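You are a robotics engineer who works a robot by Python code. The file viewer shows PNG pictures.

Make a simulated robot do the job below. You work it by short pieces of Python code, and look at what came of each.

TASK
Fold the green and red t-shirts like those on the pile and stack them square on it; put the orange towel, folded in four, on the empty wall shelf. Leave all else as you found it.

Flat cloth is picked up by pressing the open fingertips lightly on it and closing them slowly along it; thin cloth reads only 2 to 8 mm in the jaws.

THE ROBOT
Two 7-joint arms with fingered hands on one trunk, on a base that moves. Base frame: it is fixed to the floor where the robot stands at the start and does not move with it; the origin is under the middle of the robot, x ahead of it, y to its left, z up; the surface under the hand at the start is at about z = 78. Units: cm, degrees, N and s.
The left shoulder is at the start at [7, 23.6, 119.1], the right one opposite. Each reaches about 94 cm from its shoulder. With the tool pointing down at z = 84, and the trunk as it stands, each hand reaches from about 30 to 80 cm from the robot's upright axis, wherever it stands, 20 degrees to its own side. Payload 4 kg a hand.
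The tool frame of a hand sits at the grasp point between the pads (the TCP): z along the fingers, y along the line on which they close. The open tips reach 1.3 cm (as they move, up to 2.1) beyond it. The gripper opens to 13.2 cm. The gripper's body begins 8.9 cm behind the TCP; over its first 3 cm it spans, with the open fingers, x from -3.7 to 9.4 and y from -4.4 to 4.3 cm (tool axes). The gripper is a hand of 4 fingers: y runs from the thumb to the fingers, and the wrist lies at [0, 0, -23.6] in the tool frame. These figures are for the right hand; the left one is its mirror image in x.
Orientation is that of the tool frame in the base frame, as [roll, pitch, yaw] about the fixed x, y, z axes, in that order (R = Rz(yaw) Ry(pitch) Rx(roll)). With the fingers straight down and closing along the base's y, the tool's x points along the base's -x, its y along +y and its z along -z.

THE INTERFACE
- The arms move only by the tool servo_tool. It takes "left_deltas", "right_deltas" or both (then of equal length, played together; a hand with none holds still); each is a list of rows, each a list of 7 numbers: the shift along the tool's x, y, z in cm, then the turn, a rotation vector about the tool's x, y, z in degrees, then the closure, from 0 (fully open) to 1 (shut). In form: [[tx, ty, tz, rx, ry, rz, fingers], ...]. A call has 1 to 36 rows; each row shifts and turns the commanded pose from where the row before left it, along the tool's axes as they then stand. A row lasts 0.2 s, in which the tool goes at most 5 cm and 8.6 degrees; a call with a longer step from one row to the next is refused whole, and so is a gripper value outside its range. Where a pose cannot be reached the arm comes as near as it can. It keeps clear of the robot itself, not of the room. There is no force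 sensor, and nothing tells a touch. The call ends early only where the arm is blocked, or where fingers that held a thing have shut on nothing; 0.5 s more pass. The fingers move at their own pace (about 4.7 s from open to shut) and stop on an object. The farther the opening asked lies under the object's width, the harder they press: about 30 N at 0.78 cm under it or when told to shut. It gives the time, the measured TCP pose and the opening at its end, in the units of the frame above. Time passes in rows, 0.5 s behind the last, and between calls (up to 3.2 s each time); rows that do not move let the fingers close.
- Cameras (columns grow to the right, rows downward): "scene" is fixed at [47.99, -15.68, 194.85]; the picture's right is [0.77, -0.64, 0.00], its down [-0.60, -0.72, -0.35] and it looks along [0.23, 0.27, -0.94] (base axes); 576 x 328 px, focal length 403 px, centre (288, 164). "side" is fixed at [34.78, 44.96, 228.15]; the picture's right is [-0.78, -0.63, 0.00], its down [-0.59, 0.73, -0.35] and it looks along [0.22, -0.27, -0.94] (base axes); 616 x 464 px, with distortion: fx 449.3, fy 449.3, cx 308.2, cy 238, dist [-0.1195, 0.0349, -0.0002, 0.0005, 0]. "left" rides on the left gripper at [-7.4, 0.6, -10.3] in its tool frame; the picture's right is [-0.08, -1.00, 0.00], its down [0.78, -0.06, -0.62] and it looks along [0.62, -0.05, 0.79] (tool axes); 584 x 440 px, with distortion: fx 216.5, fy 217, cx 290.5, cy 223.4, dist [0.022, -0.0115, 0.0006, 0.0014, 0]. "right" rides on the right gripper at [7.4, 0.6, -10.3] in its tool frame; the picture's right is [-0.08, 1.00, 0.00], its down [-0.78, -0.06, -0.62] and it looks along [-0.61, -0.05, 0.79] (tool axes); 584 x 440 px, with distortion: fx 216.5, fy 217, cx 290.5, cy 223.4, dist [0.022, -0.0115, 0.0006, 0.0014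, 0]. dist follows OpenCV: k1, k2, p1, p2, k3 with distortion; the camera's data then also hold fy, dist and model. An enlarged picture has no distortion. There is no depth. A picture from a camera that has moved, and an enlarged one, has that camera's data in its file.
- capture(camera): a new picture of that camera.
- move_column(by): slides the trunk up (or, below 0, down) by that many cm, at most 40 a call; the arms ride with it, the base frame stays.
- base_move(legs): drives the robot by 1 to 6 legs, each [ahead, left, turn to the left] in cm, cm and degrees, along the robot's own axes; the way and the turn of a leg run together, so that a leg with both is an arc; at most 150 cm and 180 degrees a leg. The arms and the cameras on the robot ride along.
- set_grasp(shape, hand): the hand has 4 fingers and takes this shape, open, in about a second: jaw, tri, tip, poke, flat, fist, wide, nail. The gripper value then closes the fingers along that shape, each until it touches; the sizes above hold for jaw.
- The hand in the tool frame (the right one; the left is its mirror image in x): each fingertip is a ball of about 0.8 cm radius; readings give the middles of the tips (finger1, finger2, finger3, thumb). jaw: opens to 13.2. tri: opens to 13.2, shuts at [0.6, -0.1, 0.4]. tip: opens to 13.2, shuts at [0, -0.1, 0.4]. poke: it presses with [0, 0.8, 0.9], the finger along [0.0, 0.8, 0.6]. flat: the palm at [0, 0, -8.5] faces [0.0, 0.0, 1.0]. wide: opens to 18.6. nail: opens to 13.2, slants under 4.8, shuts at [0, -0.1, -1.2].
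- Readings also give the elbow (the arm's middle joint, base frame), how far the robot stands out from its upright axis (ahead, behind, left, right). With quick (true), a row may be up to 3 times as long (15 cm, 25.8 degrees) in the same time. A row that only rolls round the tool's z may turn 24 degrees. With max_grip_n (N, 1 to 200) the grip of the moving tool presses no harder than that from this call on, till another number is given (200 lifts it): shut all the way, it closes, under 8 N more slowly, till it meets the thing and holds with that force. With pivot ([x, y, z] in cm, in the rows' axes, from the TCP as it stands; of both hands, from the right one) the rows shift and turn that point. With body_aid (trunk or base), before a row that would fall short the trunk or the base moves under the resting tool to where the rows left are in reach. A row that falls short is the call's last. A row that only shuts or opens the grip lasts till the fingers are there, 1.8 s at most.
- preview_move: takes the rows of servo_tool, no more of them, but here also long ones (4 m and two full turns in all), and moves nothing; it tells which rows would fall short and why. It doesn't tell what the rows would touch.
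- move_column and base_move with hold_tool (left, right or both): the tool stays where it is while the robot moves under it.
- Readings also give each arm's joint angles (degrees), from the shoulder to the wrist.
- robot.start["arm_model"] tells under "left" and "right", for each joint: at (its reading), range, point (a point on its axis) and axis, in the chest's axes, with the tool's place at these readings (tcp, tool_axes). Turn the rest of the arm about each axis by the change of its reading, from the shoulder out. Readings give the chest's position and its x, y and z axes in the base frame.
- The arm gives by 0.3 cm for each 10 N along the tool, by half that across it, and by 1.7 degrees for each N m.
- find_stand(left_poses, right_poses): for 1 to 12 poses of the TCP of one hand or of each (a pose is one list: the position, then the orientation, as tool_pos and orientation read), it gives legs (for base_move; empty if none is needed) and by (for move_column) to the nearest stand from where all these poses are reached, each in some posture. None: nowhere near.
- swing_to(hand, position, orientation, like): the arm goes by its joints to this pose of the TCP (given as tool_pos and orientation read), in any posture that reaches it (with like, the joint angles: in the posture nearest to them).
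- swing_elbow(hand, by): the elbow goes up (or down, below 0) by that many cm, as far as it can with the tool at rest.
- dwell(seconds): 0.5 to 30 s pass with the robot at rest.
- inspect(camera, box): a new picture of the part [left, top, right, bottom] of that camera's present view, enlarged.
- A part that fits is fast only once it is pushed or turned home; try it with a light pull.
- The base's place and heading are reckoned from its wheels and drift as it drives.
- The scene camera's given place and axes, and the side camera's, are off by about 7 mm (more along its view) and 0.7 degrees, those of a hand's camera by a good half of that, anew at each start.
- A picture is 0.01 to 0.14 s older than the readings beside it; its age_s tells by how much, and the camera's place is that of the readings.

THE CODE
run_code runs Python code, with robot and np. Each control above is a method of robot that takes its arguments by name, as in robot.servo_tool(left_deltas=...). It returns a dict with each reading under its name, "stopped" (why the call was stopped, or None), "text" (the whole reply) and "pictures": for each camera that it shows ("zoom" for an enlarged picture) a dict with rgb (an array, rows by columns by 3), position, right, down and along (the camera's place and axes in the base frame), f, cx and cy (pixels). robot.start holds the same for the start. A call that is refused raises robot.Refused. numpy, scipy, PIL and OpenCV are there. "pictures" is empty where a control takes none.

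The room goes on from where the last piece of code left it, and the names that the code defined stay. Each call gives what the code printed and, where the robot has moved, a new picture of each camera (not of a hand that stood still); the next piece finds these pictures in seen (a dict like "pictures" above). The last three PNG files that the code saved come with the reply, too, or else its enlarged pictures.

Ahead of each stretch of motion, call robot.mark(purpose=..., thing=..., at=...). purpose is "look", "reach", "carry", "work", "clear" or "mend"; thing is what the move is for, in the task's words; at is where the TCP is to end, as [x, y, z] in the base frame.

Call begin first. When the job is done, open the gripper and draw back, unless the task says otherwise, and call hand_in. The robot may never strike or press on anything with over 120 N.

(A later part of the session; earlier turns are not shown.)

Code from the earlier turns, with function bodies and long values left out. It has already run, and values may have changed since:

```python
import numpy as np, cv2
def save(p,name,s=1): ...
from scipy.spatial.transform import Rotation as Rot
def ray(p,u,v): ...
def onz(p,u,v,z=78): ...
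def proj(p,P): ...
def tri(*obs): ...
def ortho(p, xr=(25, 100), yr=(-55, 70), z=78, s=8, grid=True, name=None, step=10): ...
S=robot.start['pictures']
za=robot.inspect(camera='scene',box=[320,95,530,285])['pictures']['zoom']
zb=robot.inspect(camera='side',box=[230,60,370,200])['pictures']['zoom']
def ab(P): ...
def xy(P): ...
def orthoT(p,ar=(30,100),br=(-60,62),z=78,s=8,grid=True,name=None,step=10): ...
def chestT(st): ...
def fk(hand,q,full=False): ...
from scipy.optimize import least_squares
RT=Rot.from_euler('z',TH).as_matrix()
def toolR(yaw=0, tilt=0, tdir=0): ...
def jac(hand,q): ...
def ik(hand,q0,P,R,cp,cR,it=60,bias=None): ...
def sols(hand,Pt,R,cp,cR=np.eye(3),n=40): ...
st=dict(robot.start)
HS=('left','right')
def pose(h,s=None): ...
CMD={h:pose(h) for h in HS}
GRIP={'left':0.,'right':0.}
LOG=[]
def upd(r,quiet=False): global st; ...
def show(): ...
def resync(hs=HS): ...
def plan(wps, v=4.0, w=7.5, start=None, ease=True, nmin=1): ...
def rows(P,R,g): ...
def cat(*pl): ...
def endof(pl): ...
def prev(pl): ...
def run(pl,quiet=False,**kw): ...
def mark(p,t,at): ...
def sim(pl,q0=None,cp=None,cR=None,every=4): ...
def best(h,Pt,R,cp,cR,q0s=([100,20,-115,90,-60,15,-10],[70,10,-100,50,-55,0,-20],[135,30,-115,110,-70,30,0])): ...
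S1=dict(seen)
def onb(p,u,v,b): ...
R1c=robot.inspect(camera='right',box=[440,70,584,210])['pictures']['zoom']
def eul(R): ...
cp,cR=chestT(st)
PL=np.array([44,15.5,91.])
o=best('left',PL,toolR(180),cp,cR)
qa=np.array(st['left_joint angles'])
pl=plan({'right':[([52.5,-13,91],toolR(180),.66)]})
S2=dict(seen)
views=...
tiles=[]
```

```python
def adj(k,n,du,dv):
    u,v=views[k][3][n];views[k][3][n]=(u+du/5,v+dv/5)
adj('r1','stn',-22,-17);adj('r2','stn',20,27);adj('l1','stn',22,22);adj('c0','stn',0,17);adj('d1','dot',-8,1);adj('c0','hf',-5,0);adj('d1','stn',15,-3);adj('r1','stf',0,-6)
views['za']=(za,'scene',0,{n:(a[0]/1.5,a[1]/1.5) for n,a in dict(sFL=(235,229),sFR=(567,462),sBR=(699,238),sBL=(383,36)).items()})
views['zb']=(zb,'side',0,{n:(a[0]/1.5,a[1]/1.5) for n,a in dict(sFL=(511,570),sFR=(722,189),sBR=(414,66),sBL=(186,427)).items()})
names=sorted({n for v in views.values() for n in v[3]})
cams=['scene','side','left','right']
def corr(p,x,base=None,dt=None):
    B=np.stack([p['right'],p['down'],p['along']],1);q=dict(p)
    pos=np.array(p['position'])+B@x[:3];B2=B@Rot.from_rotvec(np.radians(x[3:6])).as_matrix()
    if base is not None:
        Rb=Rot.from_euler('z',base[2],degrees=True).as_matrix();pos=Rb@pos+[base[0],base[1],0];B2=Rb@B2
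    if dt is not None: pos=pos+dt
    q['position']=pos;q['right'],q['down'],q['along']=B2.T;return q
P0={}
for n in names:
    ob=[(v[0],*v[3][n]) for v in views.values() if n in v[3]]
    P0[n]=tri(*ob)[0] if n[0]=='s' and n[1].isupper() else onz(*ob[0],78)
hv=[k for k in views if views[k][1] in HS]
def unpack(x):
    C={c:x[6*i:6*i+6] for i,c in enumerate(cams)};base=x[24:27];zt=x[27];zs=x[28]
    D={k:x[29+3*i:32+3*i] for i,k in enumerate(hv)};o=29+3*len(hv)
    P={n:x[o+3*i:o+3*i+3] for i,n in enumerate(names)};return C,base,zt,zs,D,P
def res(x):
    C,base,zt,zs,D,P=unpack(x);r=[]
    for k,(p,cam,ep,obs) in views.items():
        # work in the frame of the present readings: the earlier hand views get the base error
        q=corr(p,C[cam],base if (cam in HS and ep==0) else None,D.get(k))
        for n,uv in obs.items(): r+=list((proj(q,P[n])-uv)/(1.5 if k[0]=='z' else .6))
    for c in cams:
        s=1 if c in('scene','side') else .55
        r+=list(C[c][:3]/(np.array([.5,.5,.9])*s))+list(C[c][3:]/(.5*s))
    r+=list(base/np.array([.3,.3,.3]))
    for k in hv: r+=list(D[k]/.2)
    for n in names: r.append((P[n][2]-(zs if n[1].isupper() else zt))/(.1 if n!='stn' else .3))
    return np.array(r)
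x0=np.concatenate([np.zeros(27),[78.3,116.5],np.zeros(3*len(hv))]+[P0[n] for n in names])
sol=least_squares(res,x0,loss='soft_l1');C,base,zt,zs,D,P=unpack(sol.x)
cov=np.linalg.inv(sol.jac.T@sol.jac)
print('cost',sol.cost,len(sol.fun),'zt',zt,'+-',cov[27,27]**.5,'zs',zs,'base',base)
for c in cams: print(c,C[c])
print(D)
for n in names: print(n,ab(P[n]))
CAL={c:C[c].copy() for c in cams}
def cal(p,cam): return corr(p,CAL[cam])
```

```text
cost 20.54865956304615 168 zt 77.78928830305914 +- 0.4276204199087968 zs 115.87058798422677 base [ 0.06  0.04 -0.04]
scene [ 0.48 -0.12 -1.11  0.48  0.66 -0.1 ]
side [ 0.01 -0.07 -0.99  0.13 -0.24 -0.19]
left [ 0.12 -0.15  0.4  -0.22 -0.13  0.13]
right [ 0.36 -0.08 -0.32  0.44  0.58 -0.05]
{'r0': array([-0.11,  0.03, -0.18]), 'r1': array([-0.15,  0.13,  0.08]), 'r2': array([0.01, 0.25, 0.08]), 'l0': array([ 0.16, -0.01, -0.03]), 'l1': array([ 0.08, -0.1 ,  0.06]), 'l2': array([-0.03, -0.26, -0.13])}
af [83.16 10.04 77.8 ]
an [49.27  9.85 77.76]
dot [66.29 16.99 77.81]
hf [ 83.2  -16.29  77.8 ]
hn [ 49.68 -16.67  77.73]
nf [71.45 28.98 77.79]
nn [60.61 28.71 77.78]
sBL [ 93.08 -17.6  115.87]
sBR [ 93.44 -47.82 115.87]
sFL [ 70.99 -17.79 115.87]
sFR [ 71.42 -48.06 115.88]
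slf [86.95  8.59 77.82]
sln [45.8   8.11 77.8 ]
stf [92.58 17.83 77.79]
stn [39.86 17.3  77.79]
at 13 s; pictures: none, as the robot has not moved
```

```python
def pinchR(yaw): return toolR(yaw,2,yaw)   # thumb tip is 2 mm shorter: lean so that all tips touch
G=1-3.8/13.2
pl=plan({'left':[([45.3,16,80.0],pinchR(180),G)],'right':[([53,-13.3,80.0],pinchR(180),G)]},nmin=16)
P,R,g=pl['left'];g[:]=np.minimum(G,np.arange(len(g))*.05)
if prev(pl):
    mark('reach','green t-shirt',[45.3,16,79]);run(pl)
    for h in HS: print(st[h+'_fingertips'])
```

```text
16 rows: every row is in reach
left P [45.29 16.1  79.99] cmd [45.3 16.  80. ] z [-0.03 -0.   -1.  ] y [-1.   -0.    0.03] w 3.7 q [  77.   28. -122.   82.  -52.   -4.  -35.] el [ 33.  33. 130.]
right P [ 53.04 -13.44  80.24] cmd [ 53.  -13.3  80. ] z [-0.03 -0.   -1.  ] y [-1.   -0.    0.03] w 3.89 q [  77.    5. -126.   55.  -52.   10.  -33.] el [ 35. -28. 128.]
t 16.5 chest [-3.56, -4.81, 138.14] base [-3.94, -5.04, 11.9] out [65.0, 29.0, 46.0, 32.0]
[[-2.27, 2.7, 0.53], [-0.04, 2.74, 0.44], [2.3, 2.72, 0.59], [0.02, -2.8, 0.36]]
[[2.33, 2.73, 0.47], [-0.02, 2.73, 0.44], [-2.3, 2.71, 0.57], [-0.01, -2.94, 0.27]]
at 17 s; pictures: scene, right, left, side
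```

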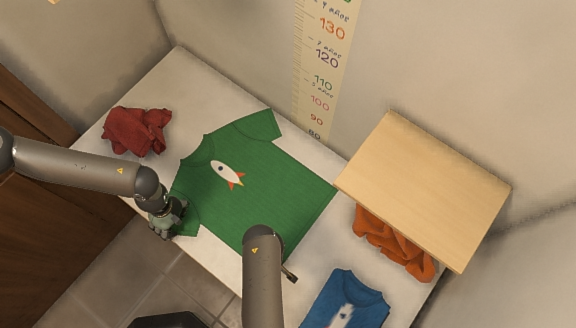

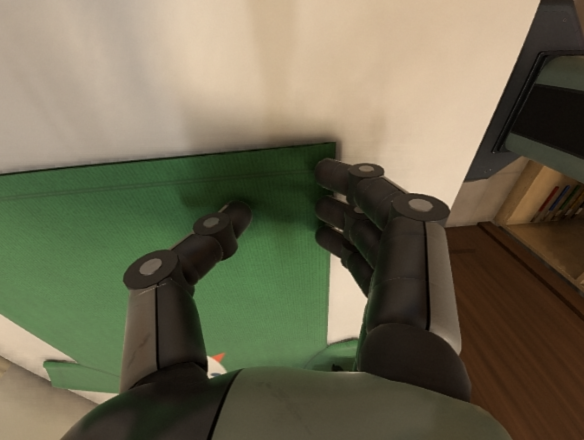

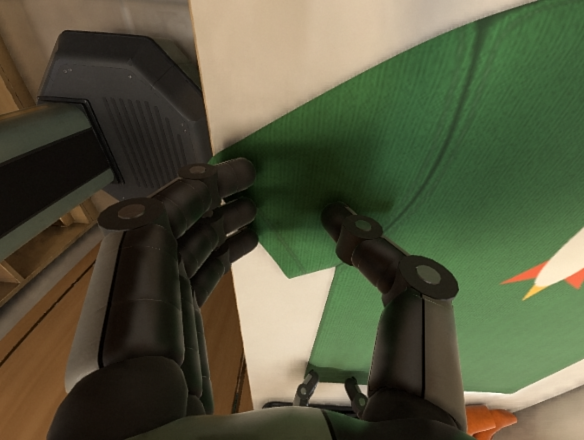

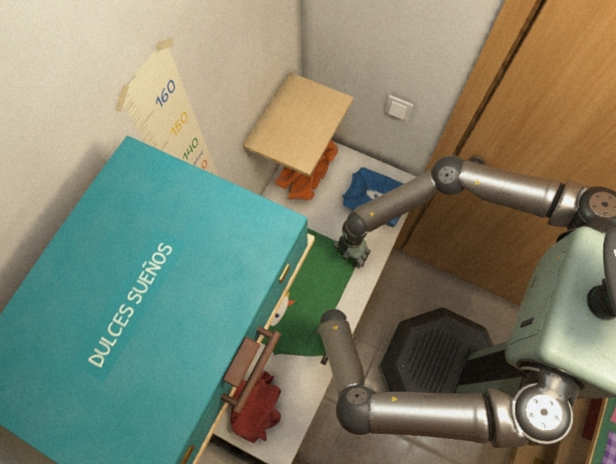

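```python
def step(d,g=None,n=1,**kw):
    # d: {hand: [da,db,dz]} in table axes
    a={}
    for h,v in d.items():
        R=CMD[h][1];gg=GRIP[h] if g is None else (g[h] if isinstance(g,dict) else g)
        a[h+'_deltas']=[list(R.T@xy(np.array(v,float))/n)+[0,0,0,float(GRIP[h]+(gg-GRIP[h])*(i+1)/n)] for i in range(n)]
        CMD[h]=(CMD[h][0]+np.array(v,float),R);GRIP[h]=gg
    return upd(getattr(robot,'servo_tool')(**a,**kw),True)
def tips(h):
    P,R=pose(h);return ab((R@np.array(st[h+'_fingertips']).T).T)+P
def rep(hs=HS):
    for h in hs: print(h,pose(h)[0].round(2),'cmd',CMD[h][0].round(2),'ori',st[h+'_orientation'],'w',st[h+'_grip_width'],'tipz',np.array(st[h+'_fingertips'])[:,2],'chest',st['chest position'][2])
step({'left':[0,0,-.6],'right':[.3,0,-.8]});rep()
step({'left':[0,0,-.4],'right':[0,0,-.4]});rep()
```

```text
left [45.33 16.08 79.6 ] cmd [45.3 16.  79.4] ori [178.3, 0.0, -77.8] w 3.77 tipz [0.53 0.44 0.59 0.28] chest 138.13
right [ 53.41 -13.44  79.67] cmd [ 53.3 -13.3  79.2] ori [178.6, 0.0, -78.1] w 3.84 tipz [0.47 0.44 0.57 0.26] chest 138.13
left [45.4  16.11 79.55] cmd [45.3 16.  79. ] ori [178.6, 0.0, -77.7] w 3.82 tipz [0.53 0.44 0.59 0.28] chest 138.19
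right [ 53.5  -13.46  79.56] cmd [ 53.3 -13.3  78.8] ori [178.8, 0.1, -78.3] w 3.84 tipz [0.47 0.44 0.57 0.32] chest 138.19
at 18 s; pictures: scene, right, left, side
```

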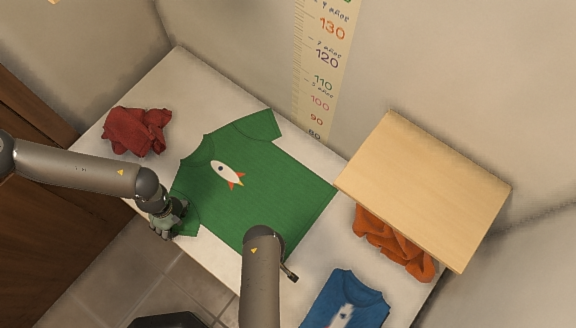

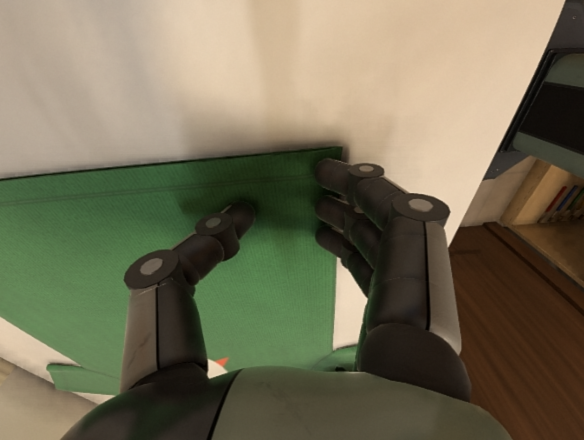

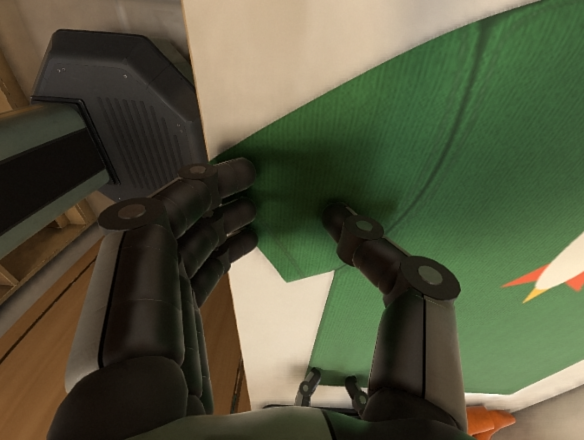

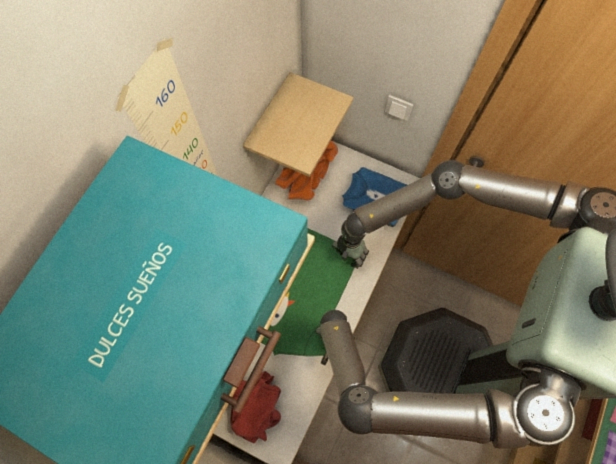

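```python
mark('work','green t-shirt',[45.3,16,79.6])
r=step({'left':[0,0,.25],'right':[0,0,.25]},g=1.0,n=8);rep()
print(r['text'][:200])
for h in HS: print(st[h+'_fingertips'])
a=robot.inspect(camera='left',box=[170,120,400,300])['pictures']['zoom'];b=robot.inspect(camera='right',box=[180,120,410,300])['pictures']['zoom']
save(np.hstack([a['rgb'],b['rgb']]),'a.png')
```

```text
left [45.41 16.06 79.41] cmd [45.3  16.   79.25] ori [178.2, 0.0, -77.8] w 0.69 tipz [-0.07  0.34  0.02 -0.21] chest 138.14
right [ 53.43 -13.41  79.45] cmd [ 53.3  -13.3   79.05] ori [178.2, 0.2, -78.2] w 0.62 tipz [ 0.01  0.46  0.03 -0.09] chest 138.14
time: 20.9
left_tool_pos: [41.12, 25.08, 79.41]
left_orientation: [178.2, 0.0, -77.8]
left_grip_width: 0.69
left_shape: jaw
left_fingertips: [[-2.3, -0.16, -0.07], [-0.05, 1.45, 0.34], [2.23, -0.07, 0
[[-2.3, -0.16, -0.07], [-0.05, 1.45, 0.34], [2.23, -0.07, 0.02], [-0.04, -0.24, -0.21]]
[[2.31, -0.04, 0.01], [0.06, 1.45, 0.46], [-2.31, -0.02, 0.03], [0.01, -0.33, -0.09]]
at 21 s; pictures: scene, right, left, side, a.png
```

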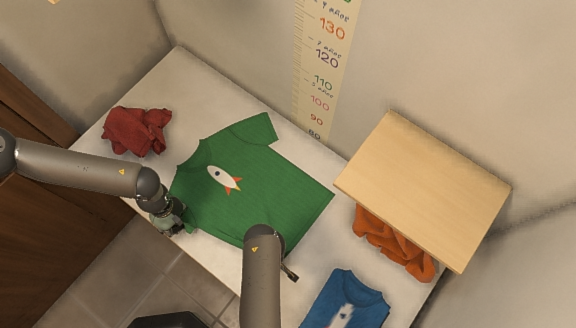

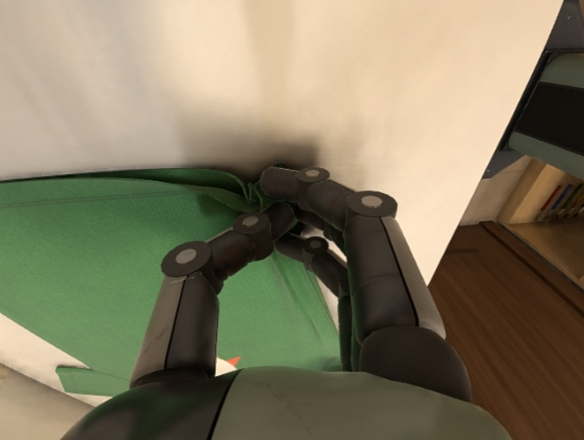

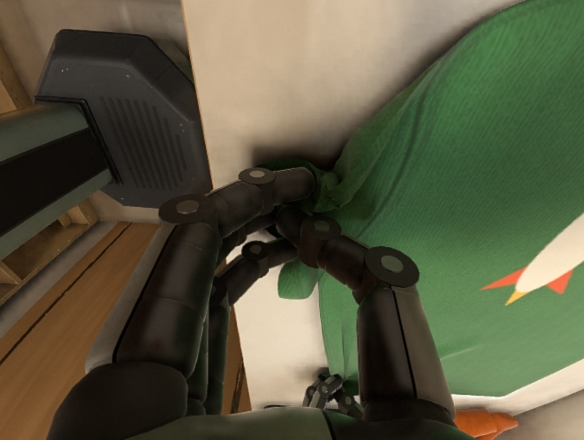

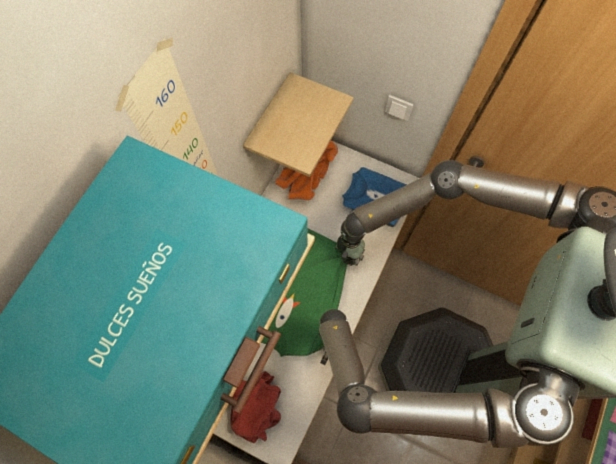

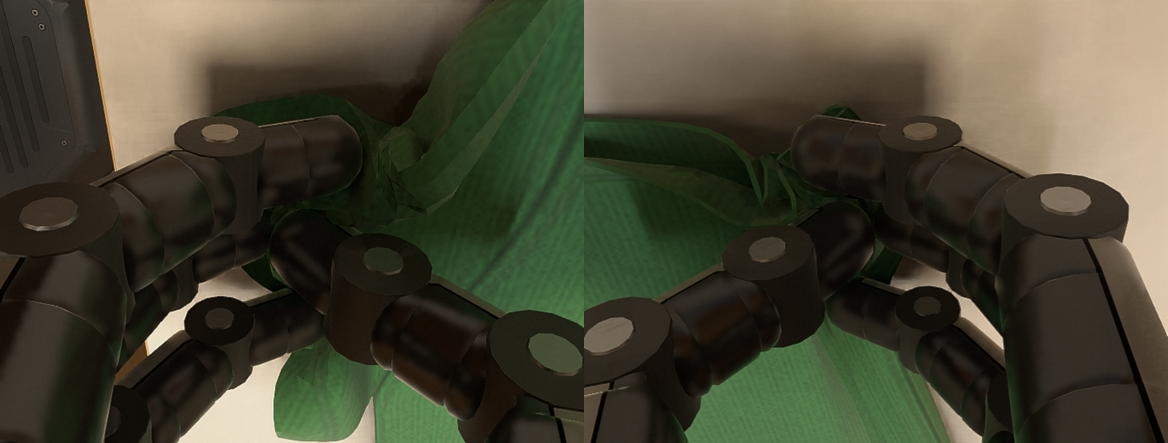

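```python
mark('work','green t-shirt',[46,16,98])
pl=plan({'left':[([45.5,16,84],),([46,16,98],toolR(180))],'right':[([52,-13.0,82],),([49,-12.8,91],toolR(180))]},v=2.5)
if prev(pl): run(pl)
orthoT(cal(robot.capture(camera='scene')['pictures']['scene'],'scene'),z=78.2,name='a.png')
```

```text
9 rows: every row is in reach
left P [46.03 16.03 98.06] cmd [46. 16. 98.] z [-0.  0. -1.] y [-1.   -0.01 -0.  ] w 0.0 q [  98.   36. -117.  103.  -67.    1.  -24.] el [ 32.  38. 141.]
right P [ 48.95 -12.99  91.28] cmd [ 49.  -12.8  91. ] z [-0.01  0.   -1.  ] y [-1.    0.    0.01] w 0.0 q [  89.   16. -118.   84.  -62.    2.  -21.] el [ 36. -35. 136.]
t 23.6 chest [-3.56, -4.83, 138.02] base [-3.94, -5.04, 11.9] out [59.0, 29.0, 50.0, 38.0]
at 24 s; pictures: scene, right, left, side, a.png
```

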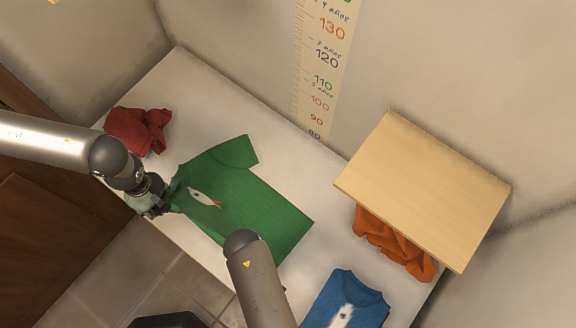

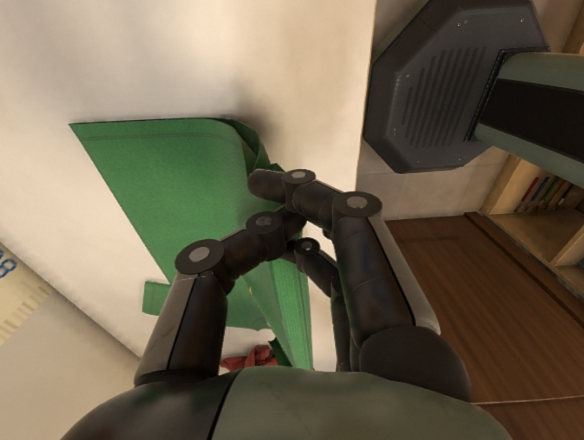

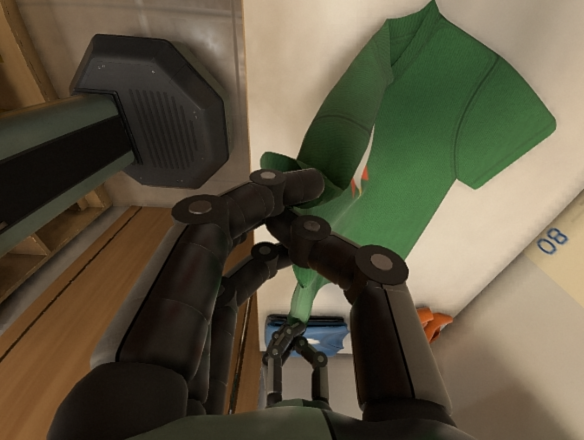

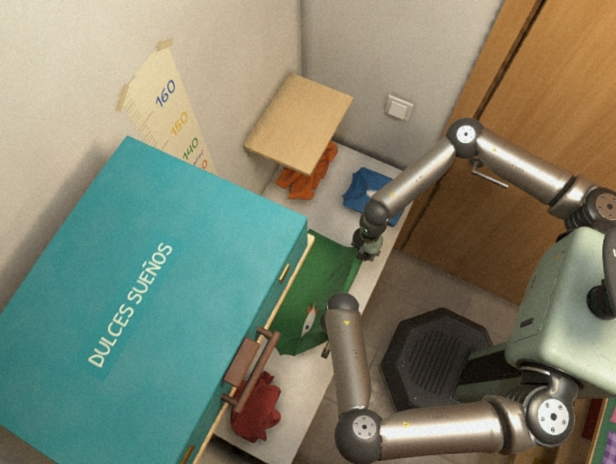

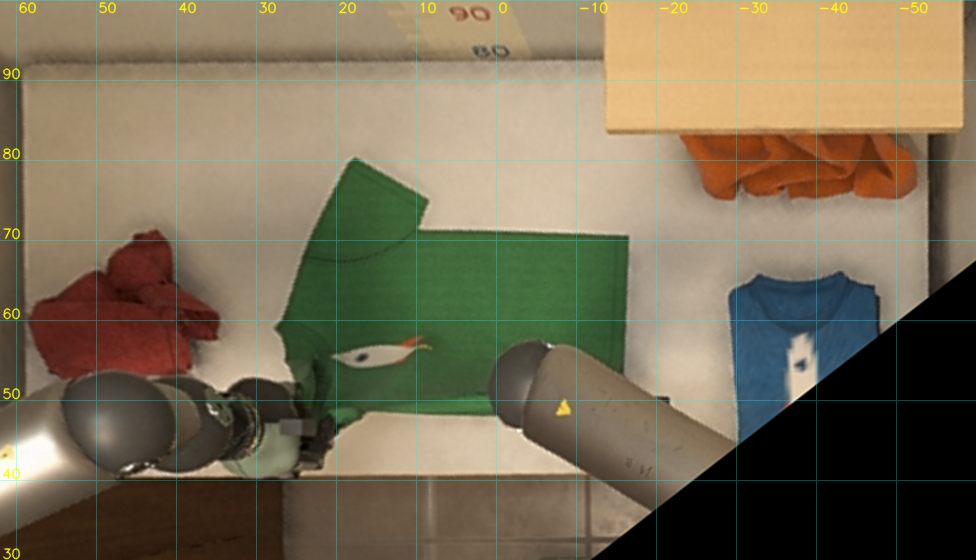

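```python
def look(name='a.png',z=78.3,cam='scene',**k):
    p=cal(robot.capture(camera=cam)['pictures'][cam],cam);orthoT(p,z=z,name=name,**k);return p
pl=plan({'left':[([44,16,114],),([38,16,127],toolR(180,5))],'right':[([45,-12.8,106.5],),([38,-12.8,119.5],toolR(180,5))]},v=3)
sim(pl,every=4)
if prev(pl):
    mark('work','green t-shirt',[38,16,127]);run(pl)
```

```text
left 4 [ 45.  16. 108.] q [ 108.   39. -112.  109.  -75.   10.  -22.] el [ 30.  39. 146.] wr [ 44.  16. 139.] err 0.0
left 8 [ 43.  16. 119.] q [ 119.   42. -106.  116.  -84.   19.  -18.] el [ 27.  40. 151.] wr [ 39.  15. 149.] err 0.0
left 12 [ 38.  16. 127.] q [ 136.   45. -107.  125.  -84.   31.  -12.] el [ 21.  42. 157.] wr [ 31.  15. 157.] err 0.0
right 4 [ 47. -13. 101.] q [  98.   20. -113.   96.  -69.    6.  -14.] el [ 36. -37. 142.] wr [ 46. -13. 132.] err 0.0
right 8 [ 43. -13. 111.] q [ 109.   24. -106.  110.  -77.   12.   -5.] el [ 34. -39. 148.] wr [ 41. -13. 142.] err 0.0
right 12 [ 38. -13. 120.] q [118.  27. -97. 123. -82.  19.   5.] el [ 31. -41. 153.] wr [ 33. -13. 150.] err 0.0
12 rows: every row is in reach
STOPPED: stopped in row 12 (right hand): the held thing left the tool; the commanded pose is now the measured one
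time: 27.1
left_tool_pos: [34.27, 23.5, 126.66]
left_orientation: [-175.3, 0.1, -77.8]
left_grip_width: 0.0
left_shape: jaw
left_fingertips: [[-2.29, -0.84, -0.18], [0.05, 1.72, 0.8], [2.31, -0.75, -0.13], [0.0, 0.65, -0.32]]
left_joint angles: [145.6, 41.0, -119.2, 125.6, -74.1, 33.4, -10.2]
left_elbow: [10.4, 43.29, 160.31]
right_tool_pos: [40.07, -4.83, 119.38]
right_orientation: [-175.2, 0.2, -78.3]
right_grip_width: 0.0
right_shape: jaw
right_fingertips: [[2.27, 0.32, 0.55], [-0.01, 0.97, 0.81], [-2.33, 0.28, 0.48], [-0.04, -0.37, 0.26]]
right_joint angles: [128.1, 26.4, -109.0, 124.2, -7
left P [ 38.38  15.93 126.66] cmd [ 38.38  15.93 126.66] z [ 0.08  0.   -1.  ] y [-1.   -0.01 -0.08] w 0.0 q [ 146.   41. -119.  126.  -74.   33.  -10.] el [ 19.  40. 160.]
right P [ 38.21 -12.99 119.38] cmd [ 38.21 -12.99 119.38] z [ 0.08  0.   -1.  ] y [-1.    0.   -0.08] w 0.0 q [ 128.   26. -109.  124.  -70.   22.    7.] el [ 28. -40. 157.]
t 27.1 chest [-3.59, -4.85, 138.03] base [-3.94, -5.04, 11.9] out [48.0, 29.0, 52.0, 43.0]
at 27 s; pictures: scene, right, left, side
```

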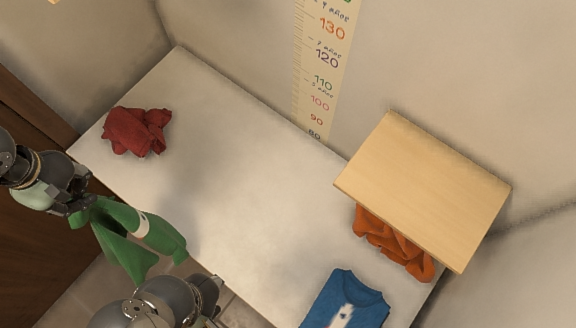

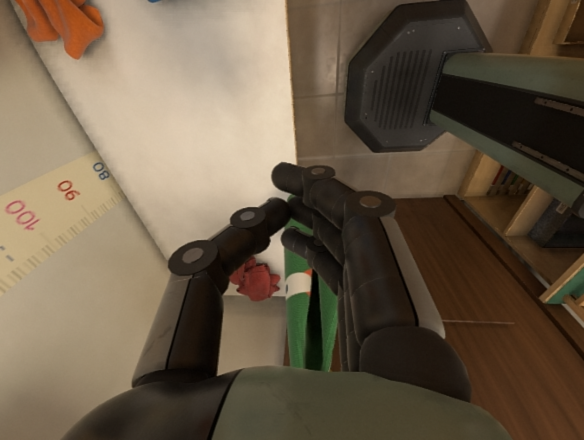

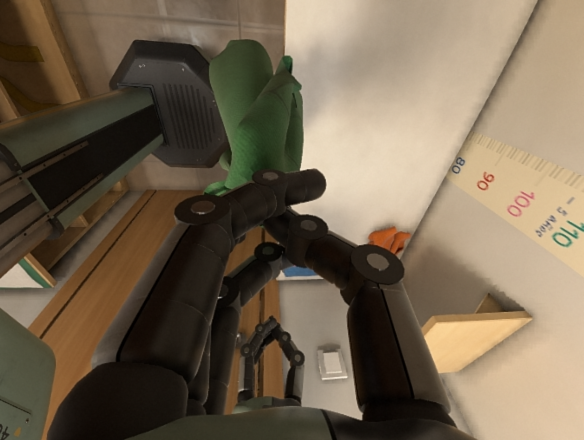

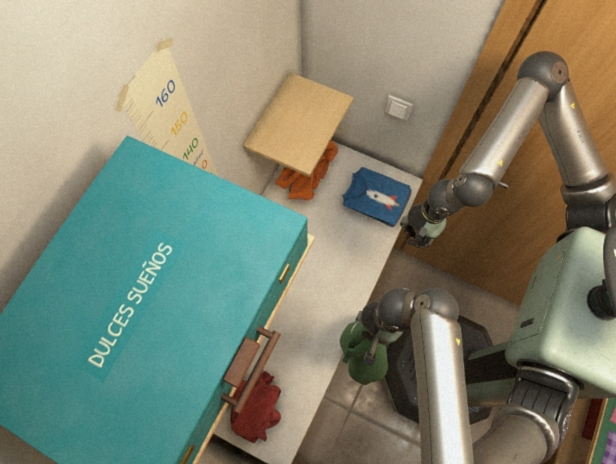

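```python
a=robot.inspect(camera='left',box=[170,20,400,300])['pictures']['zoom']
b=robot.inspect(camera='scene',box=[30,160,230,310])['pictures']['zoom']
c=robot.inspect(camera='side',box=[320,280,430,400])['pictures']['zoom']
save(a,'a.png',1.6);save(b,'b.png',1.6);save(c,'c.png',1.4)
for l in LOG[-4:]: print(l['time'],l['left_fingertips'],l['right_fingertips'])
```

```text
17.7 [[-2.27, 2.7, 0.53], [-0.04, 2.74, 0.44], [2.3, 2.72, 0.59], [0.01, -2.83, 0.28]] [[2.33, 2.73, 0.47], [-0.02, 2.73, 0.44], [-2.3, 2.71, 0.57], [0.01, -2.71, 0.32]]
20.9 [[-2.3, -0.16, -0.07], [-0.05, 1.45, 0.34], [2.23, -0.07, 0.02], [-0.04, -0.24, -0.21]] [[2.31, -0.04, 0.01], [0.06, 1.45, 0.46], [-2.31, -0.02, 0.03], [0.01, -0.33, -0.09]]
23.6 [[-2.29, -0.84, -0.18], [-0.02, 1.6, 0.64], [2.26, -0.59, -0.13], [-0.02, 0.42, -0.26]] [[2.31, -0.88, -0.16], [0.01, 1.57, 0.82], [-2.27, -0.58, 0.0], [-0.04, 0.44, -0.16]]
27.1 [[-2.29, -0.84, -0.18], [0.05, 1.72, 0.8], [2.31, -0.75, -0.13], [0.0, 0.65, -0.32]] [[2.27, 0.32, 0.55], [-0.01, 0.97, 0.81], [-2.33, 0.28, 0.48], [-0.04, -0.37, 0.26]]
at 31 s; pictures: a.png, b.png, c.png
```

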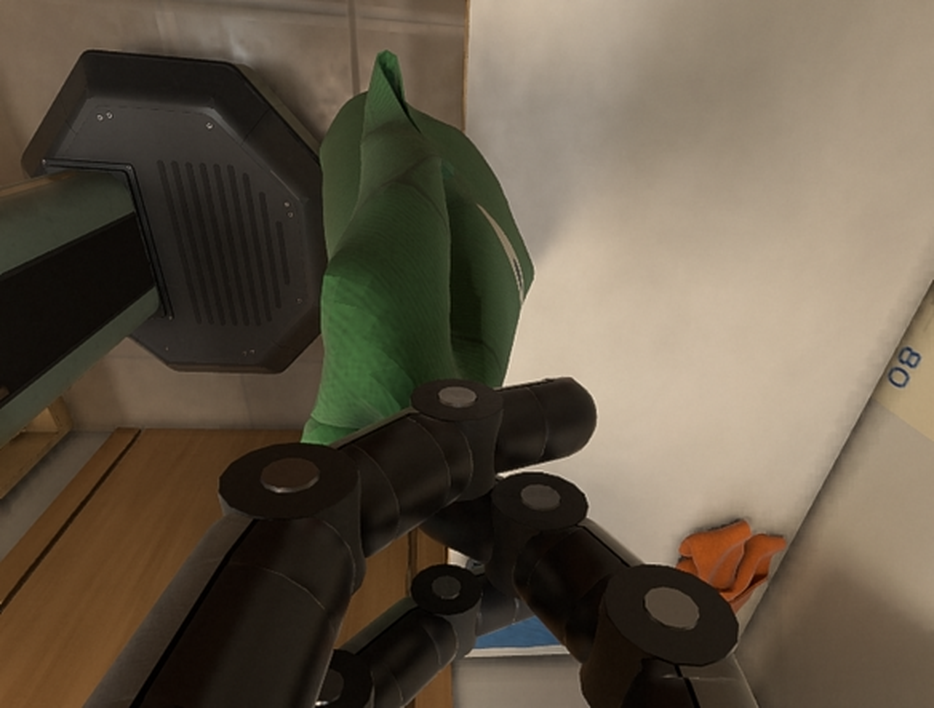

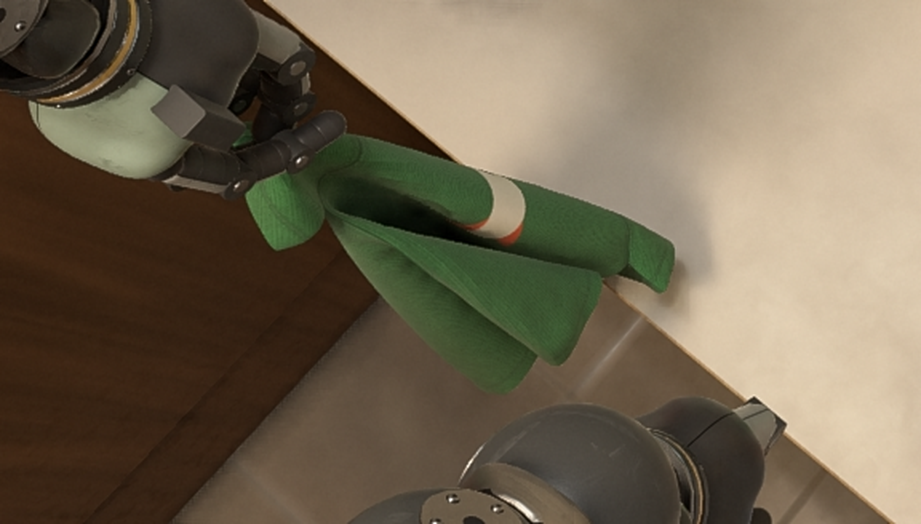

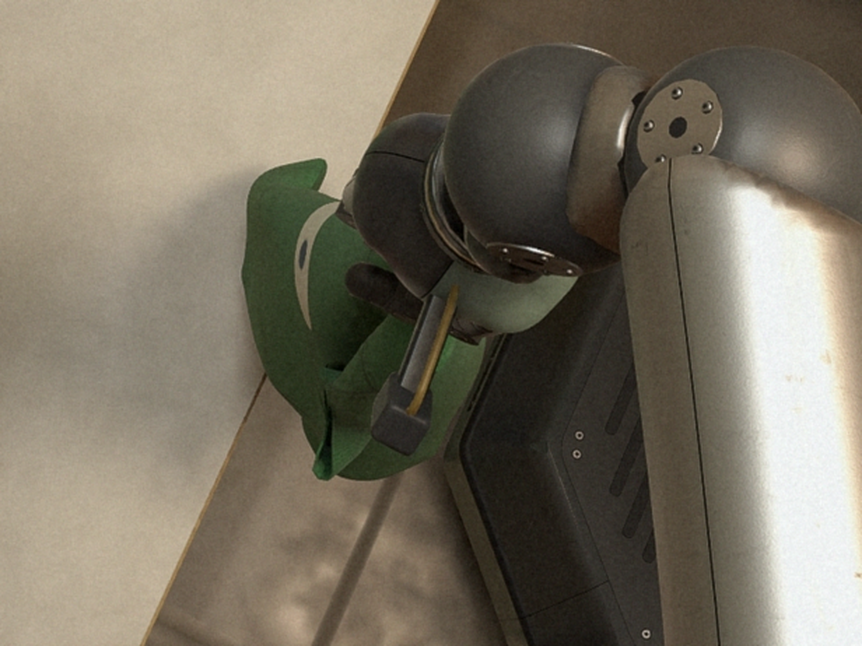

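```python
def onz_t(p,u,v,z): return ab(onz(p,u,v,z))
def tri_t(*o):
    X,e=tri(*o);return ab(X),e
bb=cal(b,'scene');PLh=pose('left')[0]
for n,(u,v) in dict(c1=(497,392),c2=(558,363),c3=(600,272),sl=(665,290),tip=(275,248)).items():
    print(n,[ (onz_t(bb,u/1.6,v/1.6,z).round(1).tolist(),round(np.linalg.norm(onz_t(bb,u/1.6,v/1.6,z)-PLh))) for z in (100,95,90,85,80)])
d=robot.inspect(camera='right',box=[240,180,380,380])['pictures']['zoom'];save(d,'a.png',1.5)
```

```text
c1 [([31.7, 6.0, 100.0], 29), ([31.0, 7.6, 95.0], 34), ([30.4, 9.3, 90.0], 38), ([29.8, 10.9, 85.0], 43), ([29.1, 12.6, 80.0], 48)]
c2 [([35.5, 4.1, 100.0], 29), ([35.0, 5.7, 95.0], 33), ([34.6, 7.2, 90.0], 38), ([34.2, 8.8, 85.0], 42), ([33.7, 10.4, 80.0], 47)]
c3 [([41.6, 6.1, 100.0], 29), ([41.5, 7.8, 95.0], 33), ([41.3, 9.5, 90.0], 37), ([41.2, 11.1, 85.0], 42), ([41.1, 12.8, 80.0], 47)]
sl [([43.4, 1.8, 100.0], 31), ([43.4, 3.3, 95.0], 34), ([43.3, 4.7, 90.0], 39), ([43.3, 6.2, 85.0], 43), ([43.3, 7.6, 80.0], 48)]
tip [([29.2, 24.7, 100.0], 30), ([28.4, 27.3, 95.0], 35), ([27.7, 29.9, 90.0], 41), ([26.9, 32.5, 85.0], 46), ([26.1, 35.2, 80.0], 52)]
at 34 s; pictures: a.png
```

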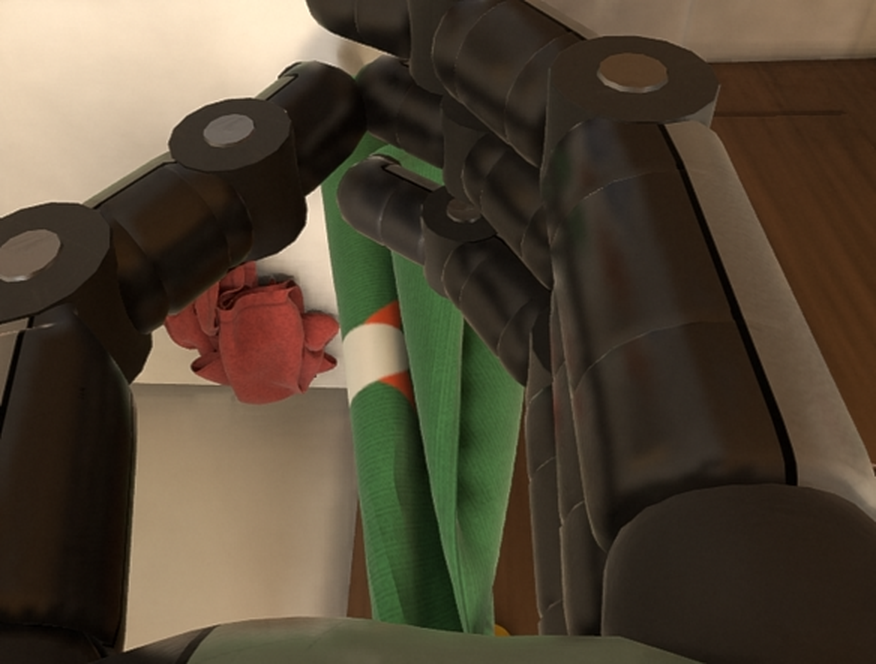

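```python
pl=plan({'right':[([40,-6,100],toolR(180,60,90),.35)]},v=3,nmin=9)
sim(pl,every=5)
if prev(pl):
    mark('mend','green t-shirt',[40,-6,100]);run(pl)
    a=robot.inspect(camera='right',box=[150,60,450,380])['pictures']['zoom']
    b=robot.inspect(camera='scene',box=[60,180,220,310])['pictures']['zoom']
    save(a,'a.png',1.7);save(b,'b.png',1.7)
```

```text
right 5 [ 39.  -9. 108.] q [ 104.   48. -114.  124.  -40.    6.  -13.] el [ 27. -51. 143.] wr [ 37. -26. 135.] err 0.0
right 9 [ 40.  -6. 100.] q [  79.   50. -117.  109.   -9.   18.  -34.] el [ 26. -53. 132.] wr [ 38. -32. 117.] err 0.0
9 rows: every row is in reach
STOPPED: stopped in row 5 (right hand): the arm was blocked; the commanded pose is now the measured one
time: 35.5
left_tool_pos: [34.12, 23.47, 126.67]
left_orientation: [-175.2, 0.1, -77.9]
left_grip_width: 0.0
left_shape: jaw
left_fingertips: [[-2.34, -1.43, -0.19], [0.0, 1.91, 1.08], [2.29, -1.31, -0.2], [0.0, 0.72, -0.1]]
left_joint angles: [145.6, 41.1, -119.2, 125.7, -74.2, 33.4, -10.2]
left_elbow: [10.4, 43.29, 160.31]
right_tool_pos: [40.06, -2.19, 112.3]
right_orientation: [-176.8, 21.5, -77.6]
right_grip_width: 2.69
right_shape: jaw
right_fingertips: [[2.28, 2.22, 0.49], [0.01, 2.15, 0.58], [-2.37, 2.22, 0.52], [-0.09, -2.36, 0.32]]
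right_joint angles: [113.0, 41.2, -111.2, 126.8, -53
left P [ 38.23  15.93 126.67] cmd [ 38.38  15.93 126.66] z [ 0.08  0.   -1.  ] y [-1.   -0.   -0.08] w 0.0 q [ 146.   41. -119.  126.  -74.   33.  -10.] el [ 19.  40. 160.]
right P [ 38.75 -10.4  112.3 ] cmd [ 38.75 -10.4  112.3 ] z [ 0.05  0.37 -0.93] y [-1.    0.01 -0.05] w 2.69 q [ 113.   41. -111.  127.  -53.    9.   -2.] el [ 28. -48. 148.]
t 35.5 chest [-3.76, -4.86, 138.03] base [-3.94, -5.05, 11.8] out [50.0, 29.0, 52.0, 52.0]
at 36 s; pictures: scene, right, side, a.png, b.png
```

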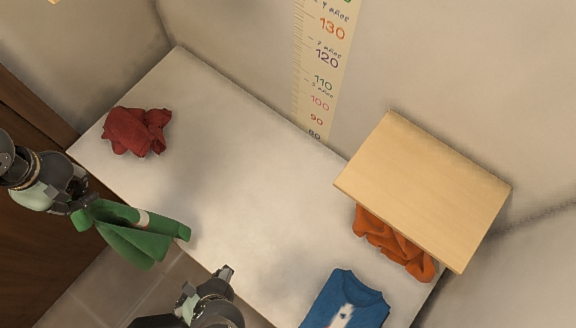

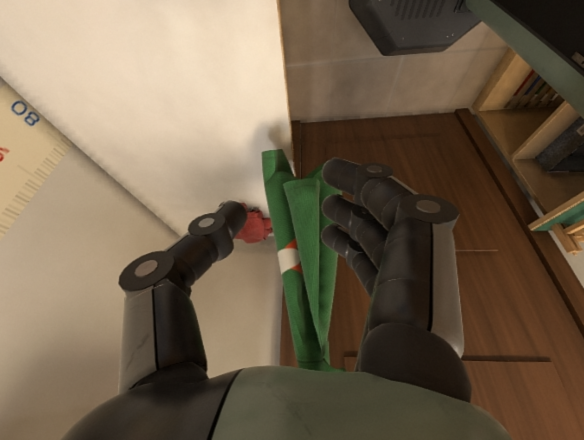

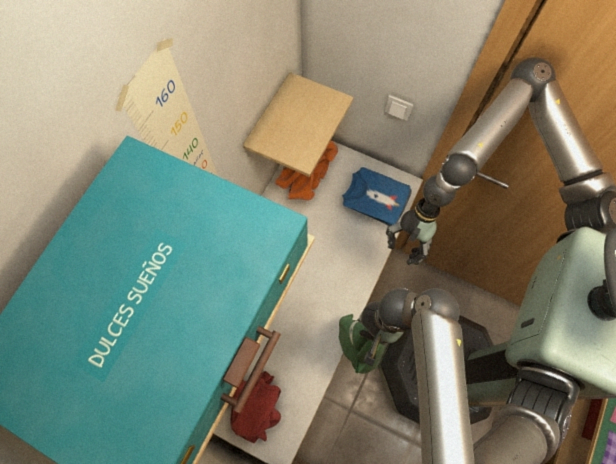

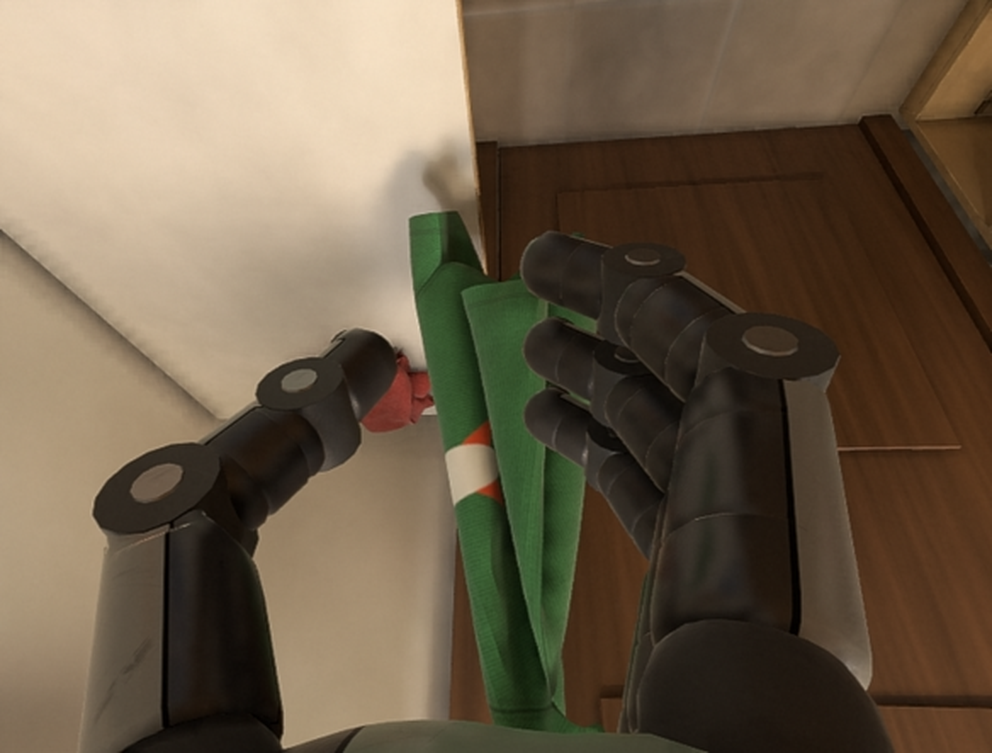

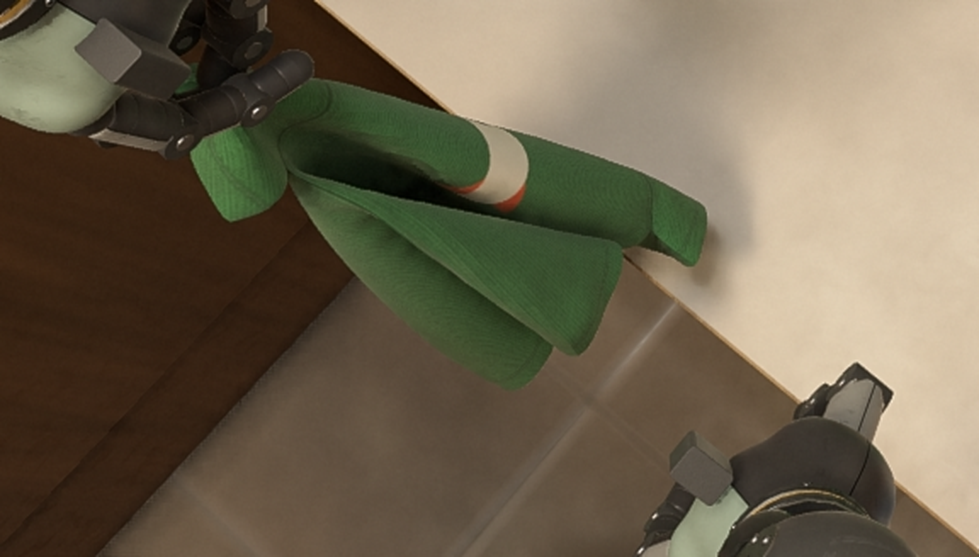

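```python
BOX={'wallshelf':([70.8,-48.3,113.8],[94,-17.4,116.2]),'highshelf':([54.5,12,156.5],[94,70,200]),'handle':([49,22,160],[56,42,175]),
     'table':([40.6,-54,70],[93,60,78.1]),'lever':([13,-56,99],[30,-47.5,106]),'knob1':([29,55,104],[38,63,114]),'knob2':([-8,55,98],[1,63,108]),'switch':([52,-56,100],[68,-53,120])}
def clearance(h,pts,P,R):
    # spheres along the arm and hand, table frame
    A=ab(pts);sp=[]
    for i,j,r in ((2,3,5.2),(3,4,5.0),(4,5,5.0),(5,6,4.6)):
        for t in np.linspace(0,1,6): sp.append((A[i]+(A[j]-A[i])*t,r))
    Rt=RT.T@R;sx=1 if h=='right' else -1
    for c,r in (([0,0,-13],4.8),([sx*7.6,.6,-11],2.2),([0,0,-8],4.4)): sp.append((P+Rt@np.array(c),r))
    out=(99,'')
    for c,r in sp:
        for n,d in (('rightwall',c[1]+54.5),('leftwall',61.8-c[1]),('backwall',93-c[0])):
            if d-r<out[0]: out=(d-r,n)
        for n,(lo,hi) in BOX.items():
            d=np.linalg.norm(np.maximum(0,np.maximum(np.array(lo)-c,c-np.array(hi))))-r
            if d<out[0]: out=(d,n)
    return out
def safe(pl,m=2.5,q0=None,cp=None,cR=None,verbose=True):
    c,R0=chestT(st);c=c if cp is None else cp;cR=R0 if cR is None else cR;ok=True
    for h,(P,R,g) in pl.items():
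        q=np.array((q0 or {}).get(h,st[h+'_joint angles']),float);w=(99,'',0);em=0;eb=[]
        for i in range(1,len(P)):
            q,e,pts=ik(h,q,xy(P[i]),R[i],c,cR);d,n=clearance(h,pts,P[i],R[i]);em=max(em,e);eb.append(ab(pts[3])[1])
            if d<w[0]: w=(d,n,i)
        if verbose: print(h,'least room %.1f %s row %d'%w,'ikerr %.1f'%em,'elbow b %.0f..%.0f'%(min(eb),max(eb)),'end q',q.round(0),'el',ab(pts[3]).round(0))
        ok&=w[0]>=m
    return ok
def go(pl,purpose,thing,m=2.5,**kw):
    s=safe(pl,m);p=prev(pl)
    if not(s and p): print('NOT RUN');return None
    h=list(pl)[0];mark(purpose,thing,pl[h][0][-1]);return run(pl,**kw)
def shift(h,d): return CMD[h][0]+np.array(d,float)
GRIP['right']=1-2.69/13.2
pl=plan({'left':[([51,22,127],toolR(110,15))],'right':[([44,4,104],toolR(180,45,70),.4)]},v=3,nmin=10)
safe(pl);sim(pl,every=3);prev(pl)
```

```text
left least room 4.4 handle row 11 ikerr 0.0 elbow b 39..40 end q [ 145.   40. -133.  108.  -66.   24.  -98.] el [ 20.  40. 160.]
right least room 1.2 rightwall row 1 ikerr 0.0 elbow b -48..-43 end q [  89.   31. -113.  114.  -23.  -15.  -19.] el [ 33. -43. 136.]
left 3 [ 42.  17. 127.] q [ 145.   40. -123.  121.  -74.   30.  -33.] el [ 20.  40. 160.] wr [ 34.  16. 156.] err 0.0
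left 6 [ 45.  19. 127.] q [ 145.   39. -127.  116.  -72.   27.  -59.] el [ 20.  39. 160.] wr [ 37.  17. 156.] err 0.0
left 9 [ 49.  21. 127.] q [ 145.   39. -131.  111.  -69.   24.  -85.] el [ 20.  40. 160.] wr [ 39.  19. 156.] err 0.0
left 11 [ 51.  22. 127.] q [ 145.   40. -133.  108.  -66.   24.  -98.] el [ 20.  40. 160.] wr [ 40.  21. 156.] err 0.0
right 3 [ 40.  -7. 110.] q [ 107.   39. -111.  124.  -47.    2.   -4.] el [ 30. -47. 146.] wr [ 37. -21. 138.] err 0.0
right 6 [ 42.  -2. 108.] q [ 101.   36. -112.  121.  -38.   -6.   -8.] el [ 31. -46. 142.] wr [ 37. -20. 134.] err 0.0
right 9 [ 43.   2. 105.] q [  93.   33. -112.  117.  -29.  -13.  -15.] el [ 33. -44. 139.] wr [ 38. -18. 129.] err 0.0
right 11 [ 44.   4. 104.] q [  89.   31. -113.  114.  -23.  -15.  -19.] el [ 33. -43. 136.] wr [ 38. -17. 126.] err 0.0
11 rows: every row is in reach
at 37 s; pictures: scene, side
```

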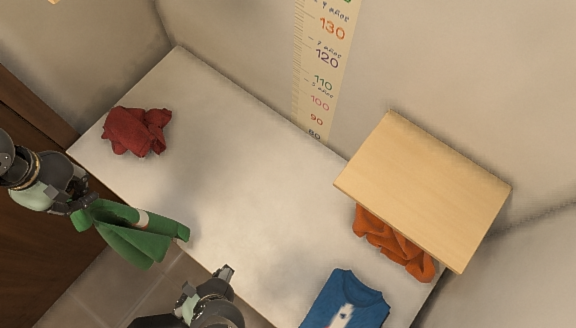

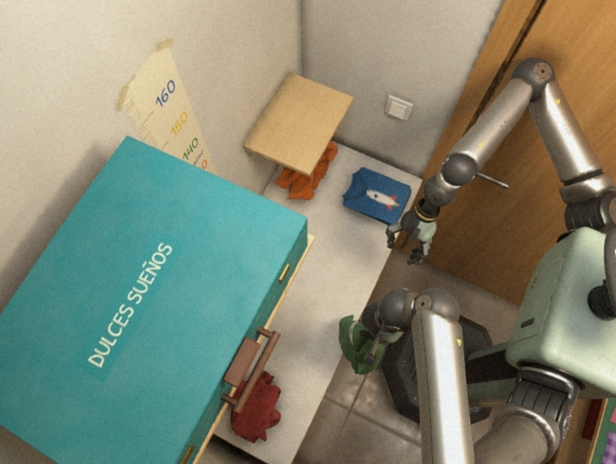

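```python
mark('mend','green t-shirt',[51,23,127])
upd(robot.base_move(legs=[[0,7,0]]),True);resync()
pl=plan({'left':[([51,22,127],toolR(110,15))],'right':[([44,4,104],toolR(180,45,70),.4)]},v=3,nmin=10)
if go(pl,'mend','green t-shirt'):
    print(st['left_fingertips'])
    a=robot.inspect(camera='right',box=[150,60,450,380])['pictures']['zoom']
    b=robot.inspect(camera='scene',box=[50,100,230,280])['pictures']['zoom']
    save(a,'a.png',1.7);save(b,'b.png',1.7)
```

```text
left least room 4.6 handle row 11 ikerr 0.0 elbow b 42..47 end q [ 142.   30. -128.  108.  -64.   25.  -88.] el [ 23.  42. 161.]
right least room 7.2 rightwall row 9 ikerr 0.0 elbow b -42..-41 end q [  90.   43. -115.  119.  -22.  -11.  -26.] el [ 29. -42. 137.]
11 rows: every row is in reach
left P [ 51.01  21.64 127.04] cmd [ 51.  22. 127.] z [ 0.26  0.   -0.97] y [-0.33  0.94 -0.08] w 0.0 q [ 142.   31. -127.  108.  -66.   24.  -88.] el [ 23.  42. 161.]
right P [ 43.95   3.68 104.05] cmd [ 44.   4. 104.] z [ 0.24  0.67 -0.7 ] y [-0.97  0.1  -0.24] w 7.75 q [  90.   44. -114.  120.  -23.  -11.  -26.] el [ 29. -43. 137.]
t 41.9 chest [-5.06, 1.92, 138.0] base [-5.37, 1.99, 11.9] out [62.0, 29.0, 47.0, 53.0]
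[[-2.34, -1.43, -0.19], [0.0, 1.91, 1.08], [2.29, -1.31, -0.2], [0.0, 0.74, -0.15]]
at 42 s; pictures: scene, right, left, side, a.png, b.png
```

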